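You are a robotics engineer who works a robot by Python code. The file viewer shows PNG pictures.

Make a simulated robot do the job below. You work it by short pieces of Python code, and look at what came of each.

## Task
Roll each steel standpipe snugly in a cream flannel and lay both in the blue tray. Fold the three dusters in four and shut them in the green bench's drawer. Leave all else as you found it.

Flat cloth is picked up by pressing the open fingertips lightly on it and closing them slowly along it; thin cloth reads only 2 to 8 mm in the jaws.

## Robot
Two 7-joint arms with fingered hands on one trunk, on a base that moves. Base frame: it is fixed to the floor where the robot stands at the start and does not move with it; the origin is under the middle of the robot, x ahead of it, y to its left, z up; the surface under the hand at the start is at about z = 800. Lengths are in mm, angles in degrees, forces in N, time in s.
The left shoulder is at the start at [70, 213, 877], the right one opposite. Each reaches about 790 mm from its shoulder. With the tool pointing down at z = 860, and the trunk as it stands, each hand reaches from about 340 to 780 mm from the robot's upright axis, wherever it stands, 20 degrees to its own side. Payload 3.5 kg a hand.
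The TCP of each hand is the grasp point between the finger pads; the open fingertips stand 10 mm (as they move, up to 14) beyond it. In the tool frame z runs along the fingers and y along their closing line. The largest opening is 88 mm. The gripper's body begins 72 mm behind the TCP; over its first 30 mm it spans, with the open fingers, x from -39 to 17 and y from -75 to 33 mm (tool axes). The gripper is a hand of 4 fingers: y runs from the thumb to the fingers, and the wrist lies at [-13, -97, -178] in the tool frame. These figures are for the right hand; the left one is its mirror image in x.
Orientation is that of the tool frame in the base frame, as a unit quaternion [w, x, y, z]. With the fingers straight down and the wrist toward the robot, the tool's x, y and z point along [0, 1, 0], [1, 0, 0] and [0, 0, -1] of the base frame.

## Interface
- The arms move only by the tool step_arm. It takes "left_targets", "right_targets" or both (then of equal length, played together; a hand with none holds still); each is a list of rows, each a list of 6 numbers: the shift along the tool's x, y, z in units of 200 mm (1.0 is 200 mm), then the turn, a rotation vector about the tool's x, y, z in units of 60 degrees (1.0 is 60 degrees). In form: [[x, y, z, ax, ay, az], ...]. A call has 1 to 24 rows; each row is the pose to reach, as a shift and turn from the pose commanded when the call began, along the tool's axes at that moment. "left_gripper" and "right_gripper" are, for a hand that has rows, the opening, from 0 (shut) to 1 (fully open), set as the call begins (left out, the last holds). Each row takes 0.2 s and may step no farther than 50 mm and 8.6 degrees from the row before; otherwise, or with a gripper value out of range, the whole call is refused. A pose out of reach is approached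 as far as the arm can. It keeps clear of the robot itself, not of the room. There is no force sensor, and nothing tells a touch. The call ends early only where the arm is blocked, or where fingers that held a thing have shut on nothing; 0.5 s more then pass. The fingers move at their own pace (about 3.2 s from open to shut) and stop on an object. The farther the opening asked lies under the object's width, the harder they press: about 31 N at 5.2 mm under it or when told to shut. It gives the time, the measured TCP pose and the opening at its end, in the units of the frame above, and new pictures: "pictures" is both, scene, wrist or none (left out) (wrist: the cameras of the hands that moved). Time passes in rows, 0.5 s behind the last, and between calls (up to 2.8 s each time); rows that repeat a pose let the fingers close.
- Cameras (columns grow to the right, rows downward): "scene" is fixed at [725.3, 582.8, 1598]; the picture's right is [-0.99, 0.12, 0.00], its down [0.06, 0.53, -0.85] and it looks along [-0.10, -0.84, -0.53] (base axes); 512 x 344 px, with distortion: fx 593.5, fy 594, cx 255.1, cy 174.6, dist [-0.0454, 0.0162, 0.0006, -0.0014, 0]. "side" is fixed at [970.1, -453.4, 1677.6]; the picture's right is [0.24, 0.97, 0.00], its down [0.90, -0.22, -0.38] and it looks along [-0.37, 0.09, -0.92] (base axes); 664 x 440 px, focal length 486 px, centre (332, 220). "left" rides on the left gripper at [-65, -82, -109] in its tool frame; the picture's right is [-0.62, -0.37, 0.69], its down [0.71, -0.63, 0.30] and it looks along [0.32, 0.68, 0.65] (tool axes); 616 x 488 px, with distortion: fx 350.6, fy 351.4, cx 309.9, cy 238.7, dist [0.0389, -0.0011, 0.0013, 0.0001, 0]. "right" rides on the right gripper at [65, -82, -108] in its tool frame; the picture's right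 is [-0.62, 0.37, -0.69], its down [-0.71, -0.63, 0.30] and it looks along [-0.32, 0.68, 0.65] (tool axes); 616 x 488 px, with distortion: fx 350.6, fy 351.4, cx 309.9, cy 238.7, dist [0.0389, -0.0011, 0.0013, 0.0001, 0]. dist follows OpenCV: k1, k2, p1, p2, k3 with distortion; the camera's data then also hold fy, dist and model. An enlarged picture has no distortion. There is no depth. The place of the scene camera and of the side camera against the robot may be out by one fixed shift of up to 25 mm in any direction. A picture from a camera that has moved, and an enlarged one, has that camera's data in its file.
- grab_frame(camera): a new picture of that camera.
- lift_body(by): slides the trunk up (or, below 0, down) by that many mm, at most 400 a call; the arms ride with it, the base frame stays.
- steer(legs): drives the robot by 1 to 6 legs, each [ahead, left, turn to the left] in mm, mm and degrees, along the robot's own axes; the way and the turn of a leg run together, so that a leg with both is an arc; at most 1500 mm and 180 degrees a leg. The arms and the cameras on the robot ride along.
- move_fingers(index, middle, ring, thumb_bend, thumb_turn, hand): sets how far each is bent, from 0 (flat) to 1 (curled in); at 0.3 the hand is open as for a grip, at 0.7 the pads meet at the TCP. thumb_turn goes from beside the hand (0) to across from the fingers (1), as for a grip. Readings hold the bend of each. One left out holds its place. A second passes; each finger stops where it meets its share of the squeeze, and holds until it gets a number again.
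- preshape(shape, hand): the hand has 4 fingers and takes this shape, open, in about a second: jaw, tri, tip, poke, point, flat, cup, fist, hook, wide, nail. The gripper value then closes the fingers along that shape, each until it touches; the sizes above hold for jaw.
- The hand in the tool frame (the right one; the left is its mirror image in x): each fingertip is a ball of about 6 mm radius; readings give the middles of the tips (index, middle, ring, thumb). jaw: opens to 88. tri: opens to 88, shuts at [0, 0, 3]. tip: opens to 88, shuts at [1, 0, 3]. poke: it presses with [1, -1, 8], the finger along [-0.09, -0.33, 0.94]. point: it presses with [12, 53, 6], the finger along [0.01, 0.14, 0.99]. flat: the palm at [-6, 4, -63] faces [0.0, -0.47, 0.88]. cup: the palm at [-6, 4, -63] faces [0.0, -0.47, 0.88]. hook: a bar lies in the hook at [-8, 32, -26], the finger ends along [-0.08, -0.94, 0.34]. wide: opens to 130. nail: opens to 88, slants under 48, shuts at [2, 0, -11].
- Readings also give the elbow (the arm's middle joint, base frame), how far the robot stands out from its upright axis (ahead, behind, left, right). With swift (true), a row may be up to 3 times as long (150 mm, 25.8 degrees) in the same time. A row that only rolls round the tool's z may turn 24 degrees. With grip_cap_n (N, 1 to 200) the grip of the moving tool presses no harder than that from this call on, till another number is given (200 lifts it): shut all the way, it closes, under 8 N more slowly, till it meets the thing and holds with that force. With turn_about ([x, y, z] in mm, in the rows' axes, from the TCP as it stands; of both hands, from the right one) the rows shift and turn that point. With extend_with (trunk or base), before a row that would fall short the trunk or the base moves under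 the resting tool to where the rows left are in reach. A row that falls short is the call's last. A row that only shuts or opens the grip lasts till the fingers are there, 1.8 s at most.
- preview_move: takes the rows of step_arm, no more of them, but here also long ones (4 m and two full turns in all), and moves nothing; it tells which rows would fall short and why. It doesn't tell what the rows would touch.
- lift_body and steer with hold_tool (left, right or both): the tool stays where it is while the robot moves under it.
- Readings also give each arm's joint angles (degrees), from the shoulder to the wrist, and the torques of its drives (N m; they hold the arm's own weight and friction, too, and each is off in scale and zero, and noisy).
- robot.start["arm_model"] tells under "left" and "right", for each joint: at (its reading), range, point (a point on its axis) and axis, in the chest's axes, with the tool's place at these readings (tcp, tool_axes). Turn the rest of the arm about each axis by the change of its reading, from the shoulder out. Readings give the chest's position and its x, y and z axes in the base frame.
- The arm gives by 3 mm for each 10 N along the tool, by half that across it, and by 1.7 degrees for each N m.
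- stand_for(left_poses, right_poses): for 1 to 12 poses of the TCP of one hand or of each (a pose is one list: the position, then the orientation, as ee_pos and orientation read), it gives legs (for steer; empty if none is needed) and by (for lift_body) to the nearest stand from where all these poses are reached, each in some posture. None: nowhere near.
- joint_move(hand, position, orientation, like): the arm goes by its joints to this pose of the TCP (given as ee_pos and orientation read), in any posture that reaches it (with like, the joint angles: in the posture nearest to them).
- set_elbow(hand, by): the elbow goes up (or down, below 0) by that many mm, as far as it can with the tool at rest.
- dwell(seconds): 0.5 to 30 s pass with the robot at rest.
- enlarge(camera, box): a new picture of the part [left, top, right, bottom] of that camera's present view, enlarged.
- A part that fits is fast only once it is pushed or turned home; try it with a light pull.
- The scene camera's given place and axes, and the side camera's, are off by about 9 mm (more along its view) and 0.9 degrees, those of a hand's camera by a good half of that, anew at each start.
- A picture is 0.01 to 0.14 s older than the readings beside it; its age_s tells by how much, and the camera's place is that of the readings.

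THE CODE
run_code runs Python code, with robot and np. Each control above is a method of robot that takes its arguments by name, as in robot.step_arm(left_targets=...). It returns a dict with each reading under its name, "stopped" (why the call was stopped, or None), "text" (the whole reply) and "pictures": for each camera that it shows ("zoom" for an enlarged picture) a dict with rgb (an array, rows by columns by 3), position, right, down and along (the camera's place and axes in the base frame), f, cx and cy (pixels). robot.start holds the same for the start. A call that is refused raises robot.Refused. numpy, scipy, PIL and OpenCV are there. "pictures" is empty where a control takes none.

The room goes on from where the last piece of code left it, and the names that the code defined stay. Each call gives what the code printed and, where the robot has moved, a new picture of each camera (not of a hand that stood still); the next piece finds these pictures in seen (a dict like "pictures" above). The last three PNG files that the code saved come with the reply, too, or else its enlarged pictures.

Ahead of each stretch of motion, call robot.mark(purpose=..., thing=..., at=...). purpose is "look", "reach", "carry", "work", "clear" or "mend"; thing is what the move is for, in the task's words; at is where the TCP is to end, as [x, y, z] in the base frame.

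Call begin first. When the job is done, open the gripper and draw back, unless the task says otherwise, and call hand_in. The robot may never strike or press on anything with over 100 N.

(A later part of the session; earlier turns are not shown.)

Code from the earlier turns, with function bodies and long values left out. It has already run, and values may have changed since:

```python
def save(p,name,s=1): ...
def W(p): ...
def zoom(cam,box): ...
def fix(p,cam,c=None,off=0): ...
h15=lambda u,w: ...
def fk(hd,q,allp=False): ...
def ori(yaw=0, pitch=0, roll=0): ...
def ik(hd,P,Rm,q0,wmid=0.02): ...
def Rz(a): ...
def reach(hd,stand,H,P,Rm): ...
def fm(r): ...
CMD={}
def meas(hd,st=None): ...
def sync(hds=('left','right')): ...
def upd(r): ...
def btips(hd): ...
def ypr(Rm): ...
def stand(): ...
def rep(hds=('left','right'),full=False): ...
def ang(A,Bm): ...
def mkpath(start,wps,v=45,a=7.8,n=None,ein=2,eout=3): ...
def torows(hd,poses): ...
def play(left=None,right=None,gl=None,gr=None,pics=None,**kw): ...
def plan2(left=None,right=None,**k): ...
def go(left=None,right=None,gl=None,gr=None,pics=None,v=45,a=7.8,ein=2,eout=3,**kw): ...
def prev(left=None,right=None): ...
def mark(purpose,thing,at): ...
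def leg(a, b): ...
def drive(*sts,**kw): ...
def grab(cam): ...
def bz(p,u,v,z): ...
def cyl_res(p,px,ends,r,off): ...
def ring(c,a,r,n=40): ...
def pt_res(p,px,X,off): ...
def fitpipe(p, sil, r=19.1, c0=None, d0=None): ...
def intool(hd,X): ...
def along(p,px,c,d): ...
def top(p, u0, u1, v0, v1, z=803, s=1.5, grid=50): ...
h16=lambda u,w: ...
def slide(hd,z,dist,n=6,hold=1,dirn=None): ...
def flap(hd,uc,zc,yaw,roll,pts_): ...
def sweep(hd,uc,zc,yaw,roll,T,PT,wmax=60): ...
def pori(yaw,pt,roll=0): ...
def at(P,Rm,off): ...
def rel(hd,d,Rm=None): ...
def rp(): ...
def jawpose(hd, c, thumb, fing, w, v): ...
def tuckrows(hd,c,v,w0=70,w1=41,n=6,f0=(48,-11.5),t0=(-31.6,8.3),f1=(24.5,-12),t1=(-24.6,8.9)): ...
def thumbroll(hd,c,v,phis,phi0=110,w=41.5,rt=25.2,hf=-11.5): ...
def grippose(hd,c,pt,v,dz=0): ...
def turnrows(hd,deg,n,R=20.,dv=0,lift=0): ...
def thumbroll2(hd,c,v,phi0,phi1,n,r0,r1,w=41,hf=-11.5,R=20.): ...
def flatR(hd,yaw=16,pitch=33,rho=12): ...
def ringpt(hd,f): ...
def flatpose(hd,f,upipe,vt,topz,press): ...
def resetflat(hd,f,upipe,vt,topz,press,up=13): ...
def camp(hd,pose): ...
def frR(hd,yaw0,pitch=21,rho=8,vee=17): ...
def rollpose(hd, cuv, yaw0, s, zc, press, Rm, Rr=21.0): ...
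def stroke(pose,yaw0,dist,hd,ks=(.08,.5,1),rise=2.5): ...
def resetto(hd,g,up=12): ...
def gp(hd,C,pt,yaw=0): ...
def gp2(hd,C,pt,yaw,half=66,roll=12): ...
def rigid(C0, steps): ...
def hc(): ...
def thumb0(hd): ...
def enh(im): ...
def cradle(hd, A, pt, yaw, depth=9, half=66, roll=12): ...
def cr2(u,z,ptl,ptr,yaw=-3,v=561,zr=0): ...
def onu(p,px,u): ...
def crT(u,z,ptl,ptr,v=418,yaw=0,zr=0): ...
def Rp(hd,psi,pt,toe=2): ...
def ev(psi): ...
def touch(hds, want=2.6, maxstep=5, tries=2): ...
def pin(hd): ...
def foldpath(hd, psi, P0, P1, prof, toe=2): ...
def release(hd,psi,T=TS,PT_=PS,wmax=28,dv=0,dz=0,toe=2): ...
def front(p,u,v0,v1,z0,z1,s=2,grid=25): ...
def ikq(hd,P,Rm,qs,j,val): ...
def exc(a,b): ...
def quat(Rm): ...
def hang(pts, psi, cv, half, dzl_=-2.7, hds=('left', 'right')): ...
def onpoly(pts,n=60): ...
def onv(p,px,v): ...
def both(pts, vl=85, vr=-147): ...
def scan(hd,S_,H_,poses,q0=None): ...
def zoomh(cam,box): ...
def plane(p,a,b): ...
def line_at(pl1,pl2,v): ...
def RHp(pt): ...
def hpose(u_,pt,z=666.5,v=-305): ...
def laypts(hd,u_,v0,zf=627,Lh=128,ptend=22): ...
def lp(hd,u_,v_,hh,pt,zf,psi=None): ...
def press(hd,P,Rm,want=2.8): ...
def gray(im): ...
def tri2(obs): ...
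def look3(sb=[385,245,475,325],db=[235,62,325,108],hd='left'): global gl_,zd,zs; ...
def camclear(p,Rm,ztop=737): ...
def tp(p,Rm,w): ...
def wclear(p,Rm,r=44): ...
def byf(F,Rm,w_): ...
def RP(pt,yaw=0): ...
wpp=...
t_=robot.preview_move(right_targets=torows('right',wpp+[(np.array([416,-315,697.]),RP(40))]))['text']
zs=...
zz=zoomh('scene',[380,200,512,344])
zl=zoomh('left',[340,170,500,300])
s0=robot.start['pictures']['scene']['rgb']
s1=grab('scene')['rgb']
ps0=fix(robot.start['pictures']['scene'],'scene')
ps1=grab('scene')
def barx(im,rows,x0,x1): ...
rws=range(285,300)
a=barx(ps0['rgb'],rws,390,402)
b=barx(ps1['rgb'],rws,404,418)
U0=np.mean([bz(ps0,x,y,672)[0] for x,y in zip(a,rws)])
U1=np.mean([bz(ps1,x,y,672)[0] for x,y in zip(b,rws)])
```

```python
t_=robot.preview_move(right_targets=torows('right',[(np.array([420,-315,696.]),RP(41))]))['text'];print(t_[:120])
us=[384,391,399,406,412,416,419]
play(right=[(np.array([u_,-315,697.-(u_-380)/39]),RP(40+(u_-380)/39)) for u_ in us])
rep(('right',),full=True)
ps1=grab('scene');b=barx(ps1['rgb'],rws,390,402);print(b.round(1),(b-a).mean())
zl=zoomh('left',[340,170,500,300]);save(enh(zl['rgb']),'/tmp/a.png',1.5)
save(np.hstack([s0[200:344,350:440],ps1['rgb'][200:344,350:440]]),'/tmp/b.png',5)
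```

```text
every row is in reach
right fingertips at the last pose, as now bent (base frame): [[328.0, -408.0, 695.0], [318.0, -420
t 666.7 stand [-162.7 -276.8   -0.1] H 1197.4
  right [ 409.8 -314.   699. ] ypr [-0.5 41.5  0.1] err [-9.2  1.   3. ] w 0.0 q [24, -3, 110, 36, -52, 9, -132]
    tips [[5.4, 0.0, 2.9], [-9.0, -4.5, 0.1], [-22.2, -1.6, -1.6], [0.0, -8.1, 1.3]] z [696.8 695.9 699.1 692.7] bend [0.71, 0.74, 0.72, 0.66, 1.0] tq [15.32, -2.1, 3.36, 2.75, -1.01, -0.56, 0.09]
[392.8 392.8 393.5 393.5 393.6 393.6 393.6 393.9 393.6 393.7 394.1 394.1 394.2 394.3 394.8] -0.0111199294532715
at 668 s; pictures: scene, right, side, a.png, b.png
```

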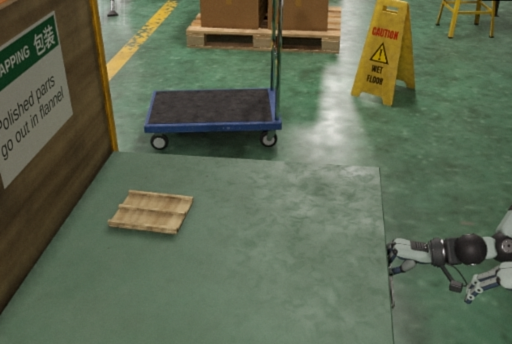

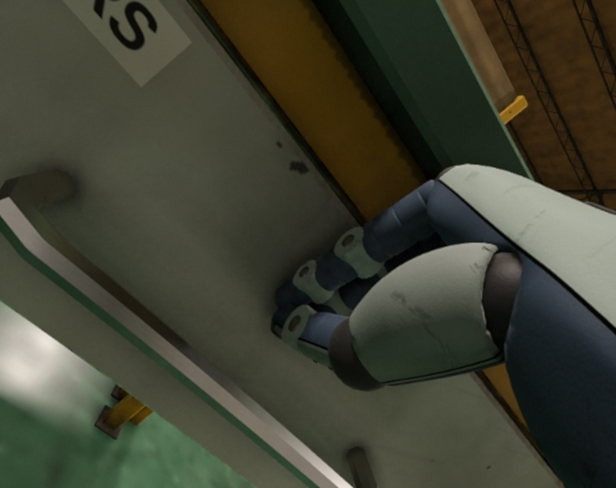

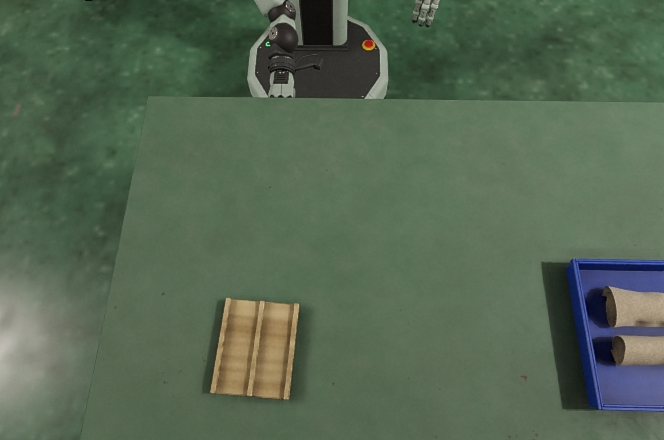

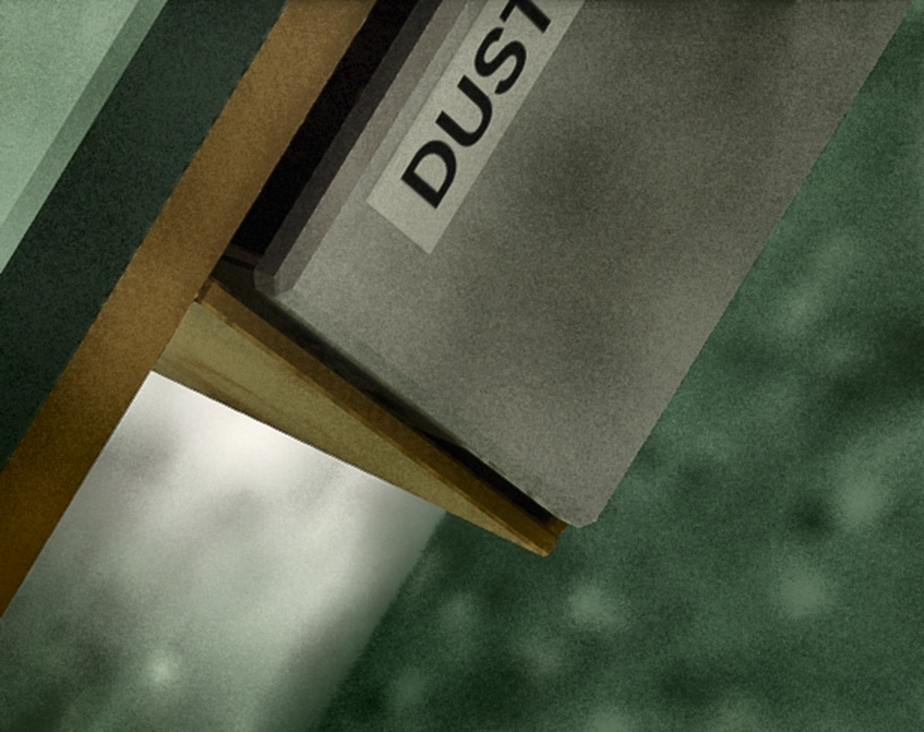

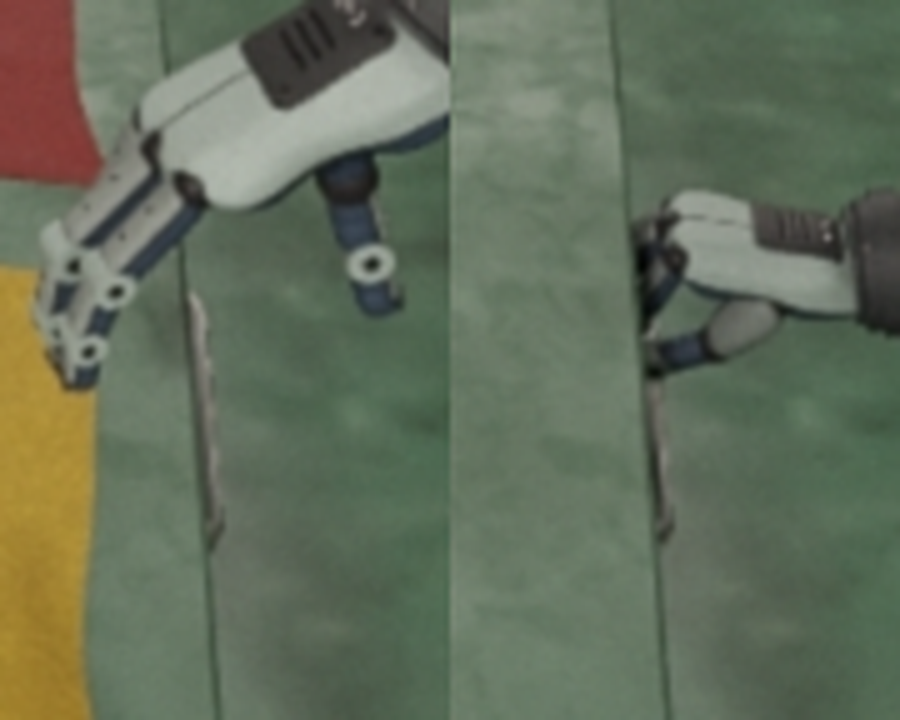

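```python
wpb=[(np.array([370,-318,708.]),RP(39)),(np.array([310,-350,745.]),RP(32,4)),(np.array([255,-430,800.]),RP(22,10))]
t_=robot.preview_move(right_targets=torows('right',wpb))['text'];print(t_[:160])
if 'every row' in t_:
    mark('clear','drawer',wpb[-1][0])
    rows=[(np.array([406,-315,697.]),RP(41)),(np.array([390,-316,701.]),RP(40)),(np.array([368,-319,709.]),RP(39))]
    rows+=mkpath(rows[-1],wpb[1:],v=30,ein=1,eout=3)
    play(right=rows,gr=88)
    rep()
    ps1=grab('scene');b=barx(ps1['rgb'],rws,390,402);print((b-a).mean())
    pd=grab('side')
    save(np.hstack([robot.start['pictures']['scene']['rgb'],ps1['rgb']]),'/tmp/a.png',1.5)
    save(np.hstack([robot.start['pictures']['side']['rgb'],pd['rgb']]),'/tmp/b.png',1.2)
    save(zoom('side',[540,240,664,420]),'/tmp/c.png',1.5)
```

```text
every row is in reach
right fingertips at the last pose, as now bent (base frame): [[135.0, -476.0, 798.0], [130.0, -490.0, 799.0], [132.0, -504.0, 801.0], [127
t 673.1 stand [-162.7 -276.8   -0.1] H 1196.7
  left [244.1 -17.4 890.5] ypr [-20.1   9.9  -2.1] err [-0.3  0.   0.8] w 80.9 q [70, 88, 81, 133, 17, 28, -90]
  right [ 254.1 -431.2  800. ] ypr [ 9.9 22.  -0. ] err [-0.9 -1.2  0. ] w 80.8 q [11, 52, 108, 122, -44, 44, -147]
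0.09593474426807612
at 675 s; pictures: scene, right, side, a.png, b.png, c.png
```

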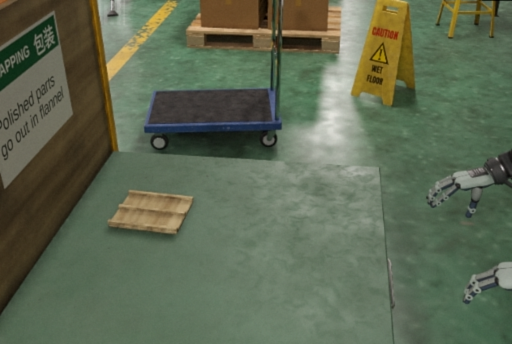

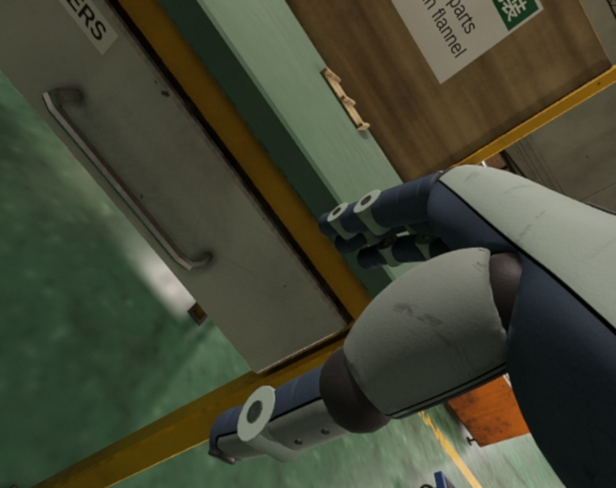

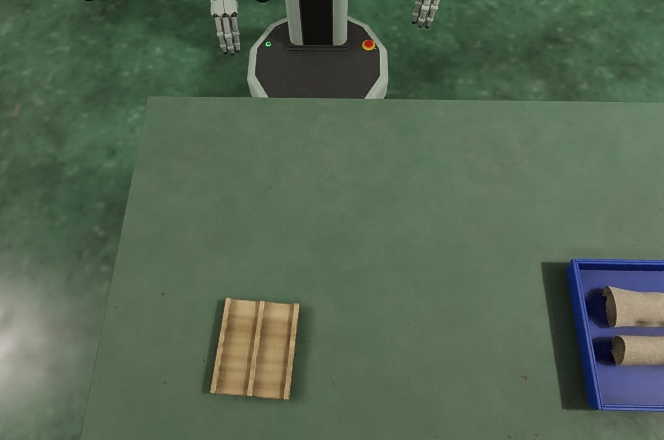

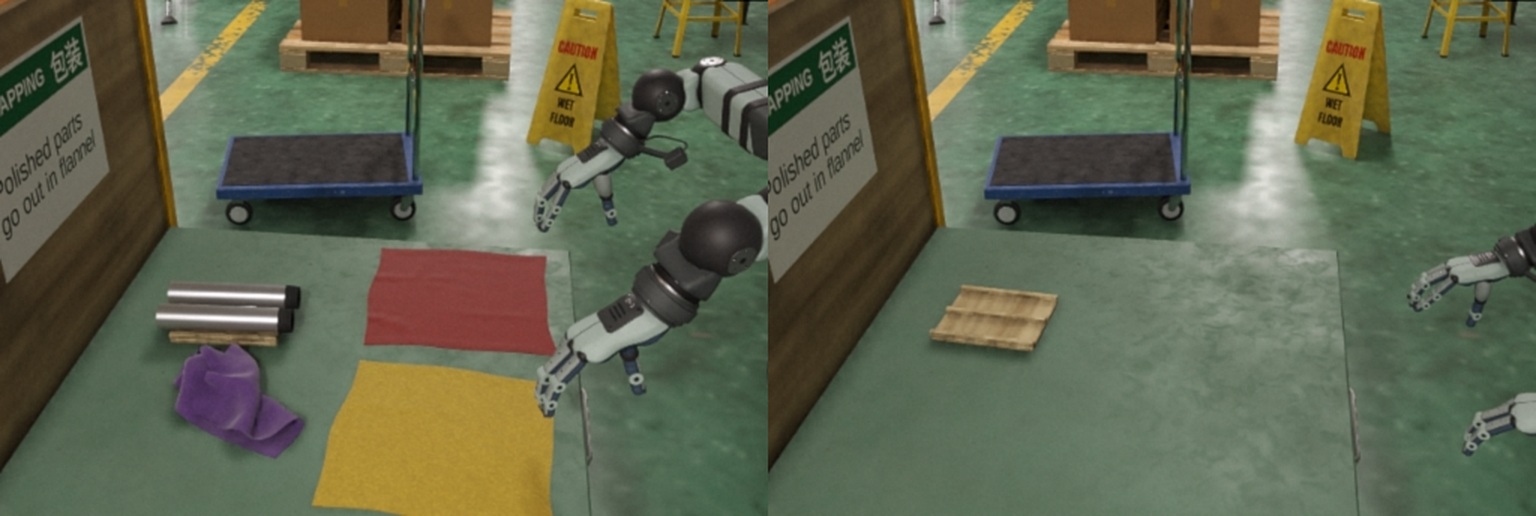

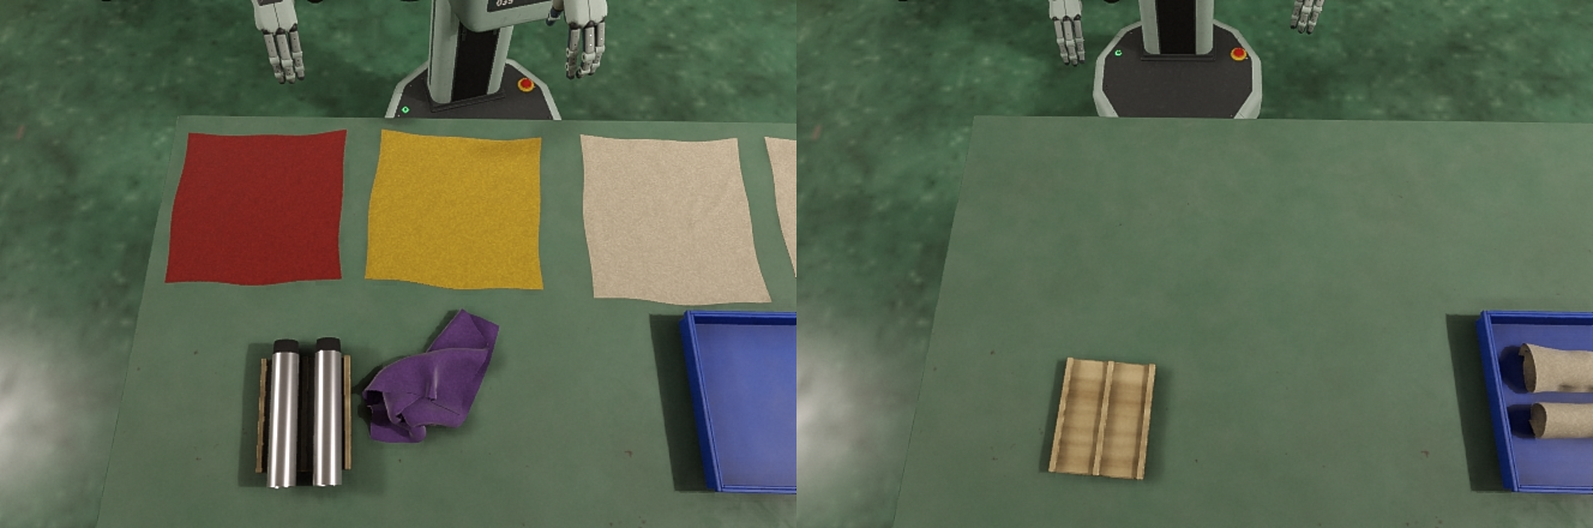

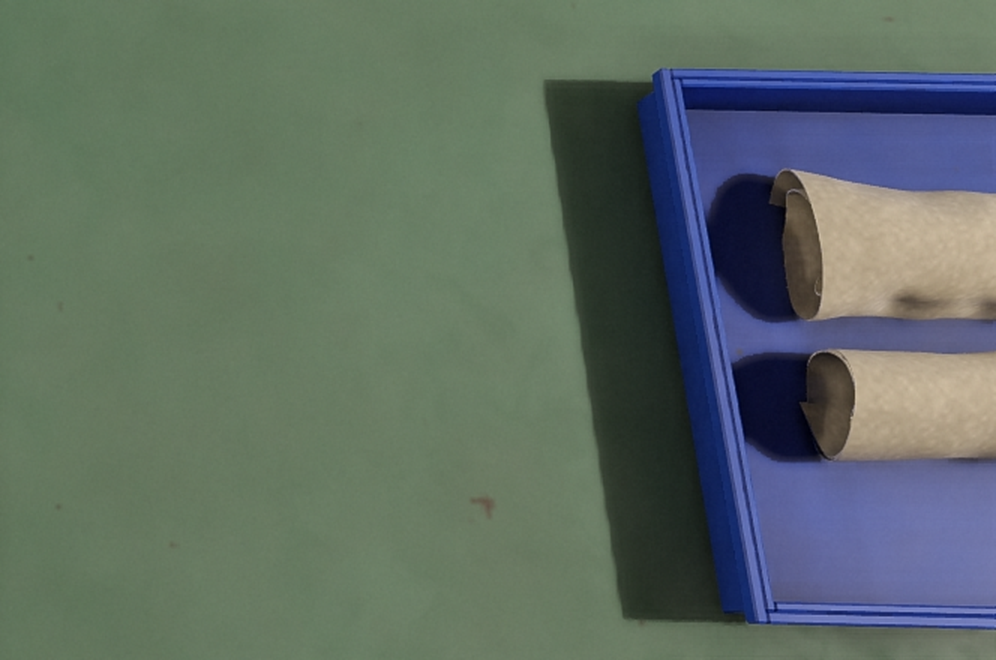

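Request:
hand_in()

```text
Handed in.
```

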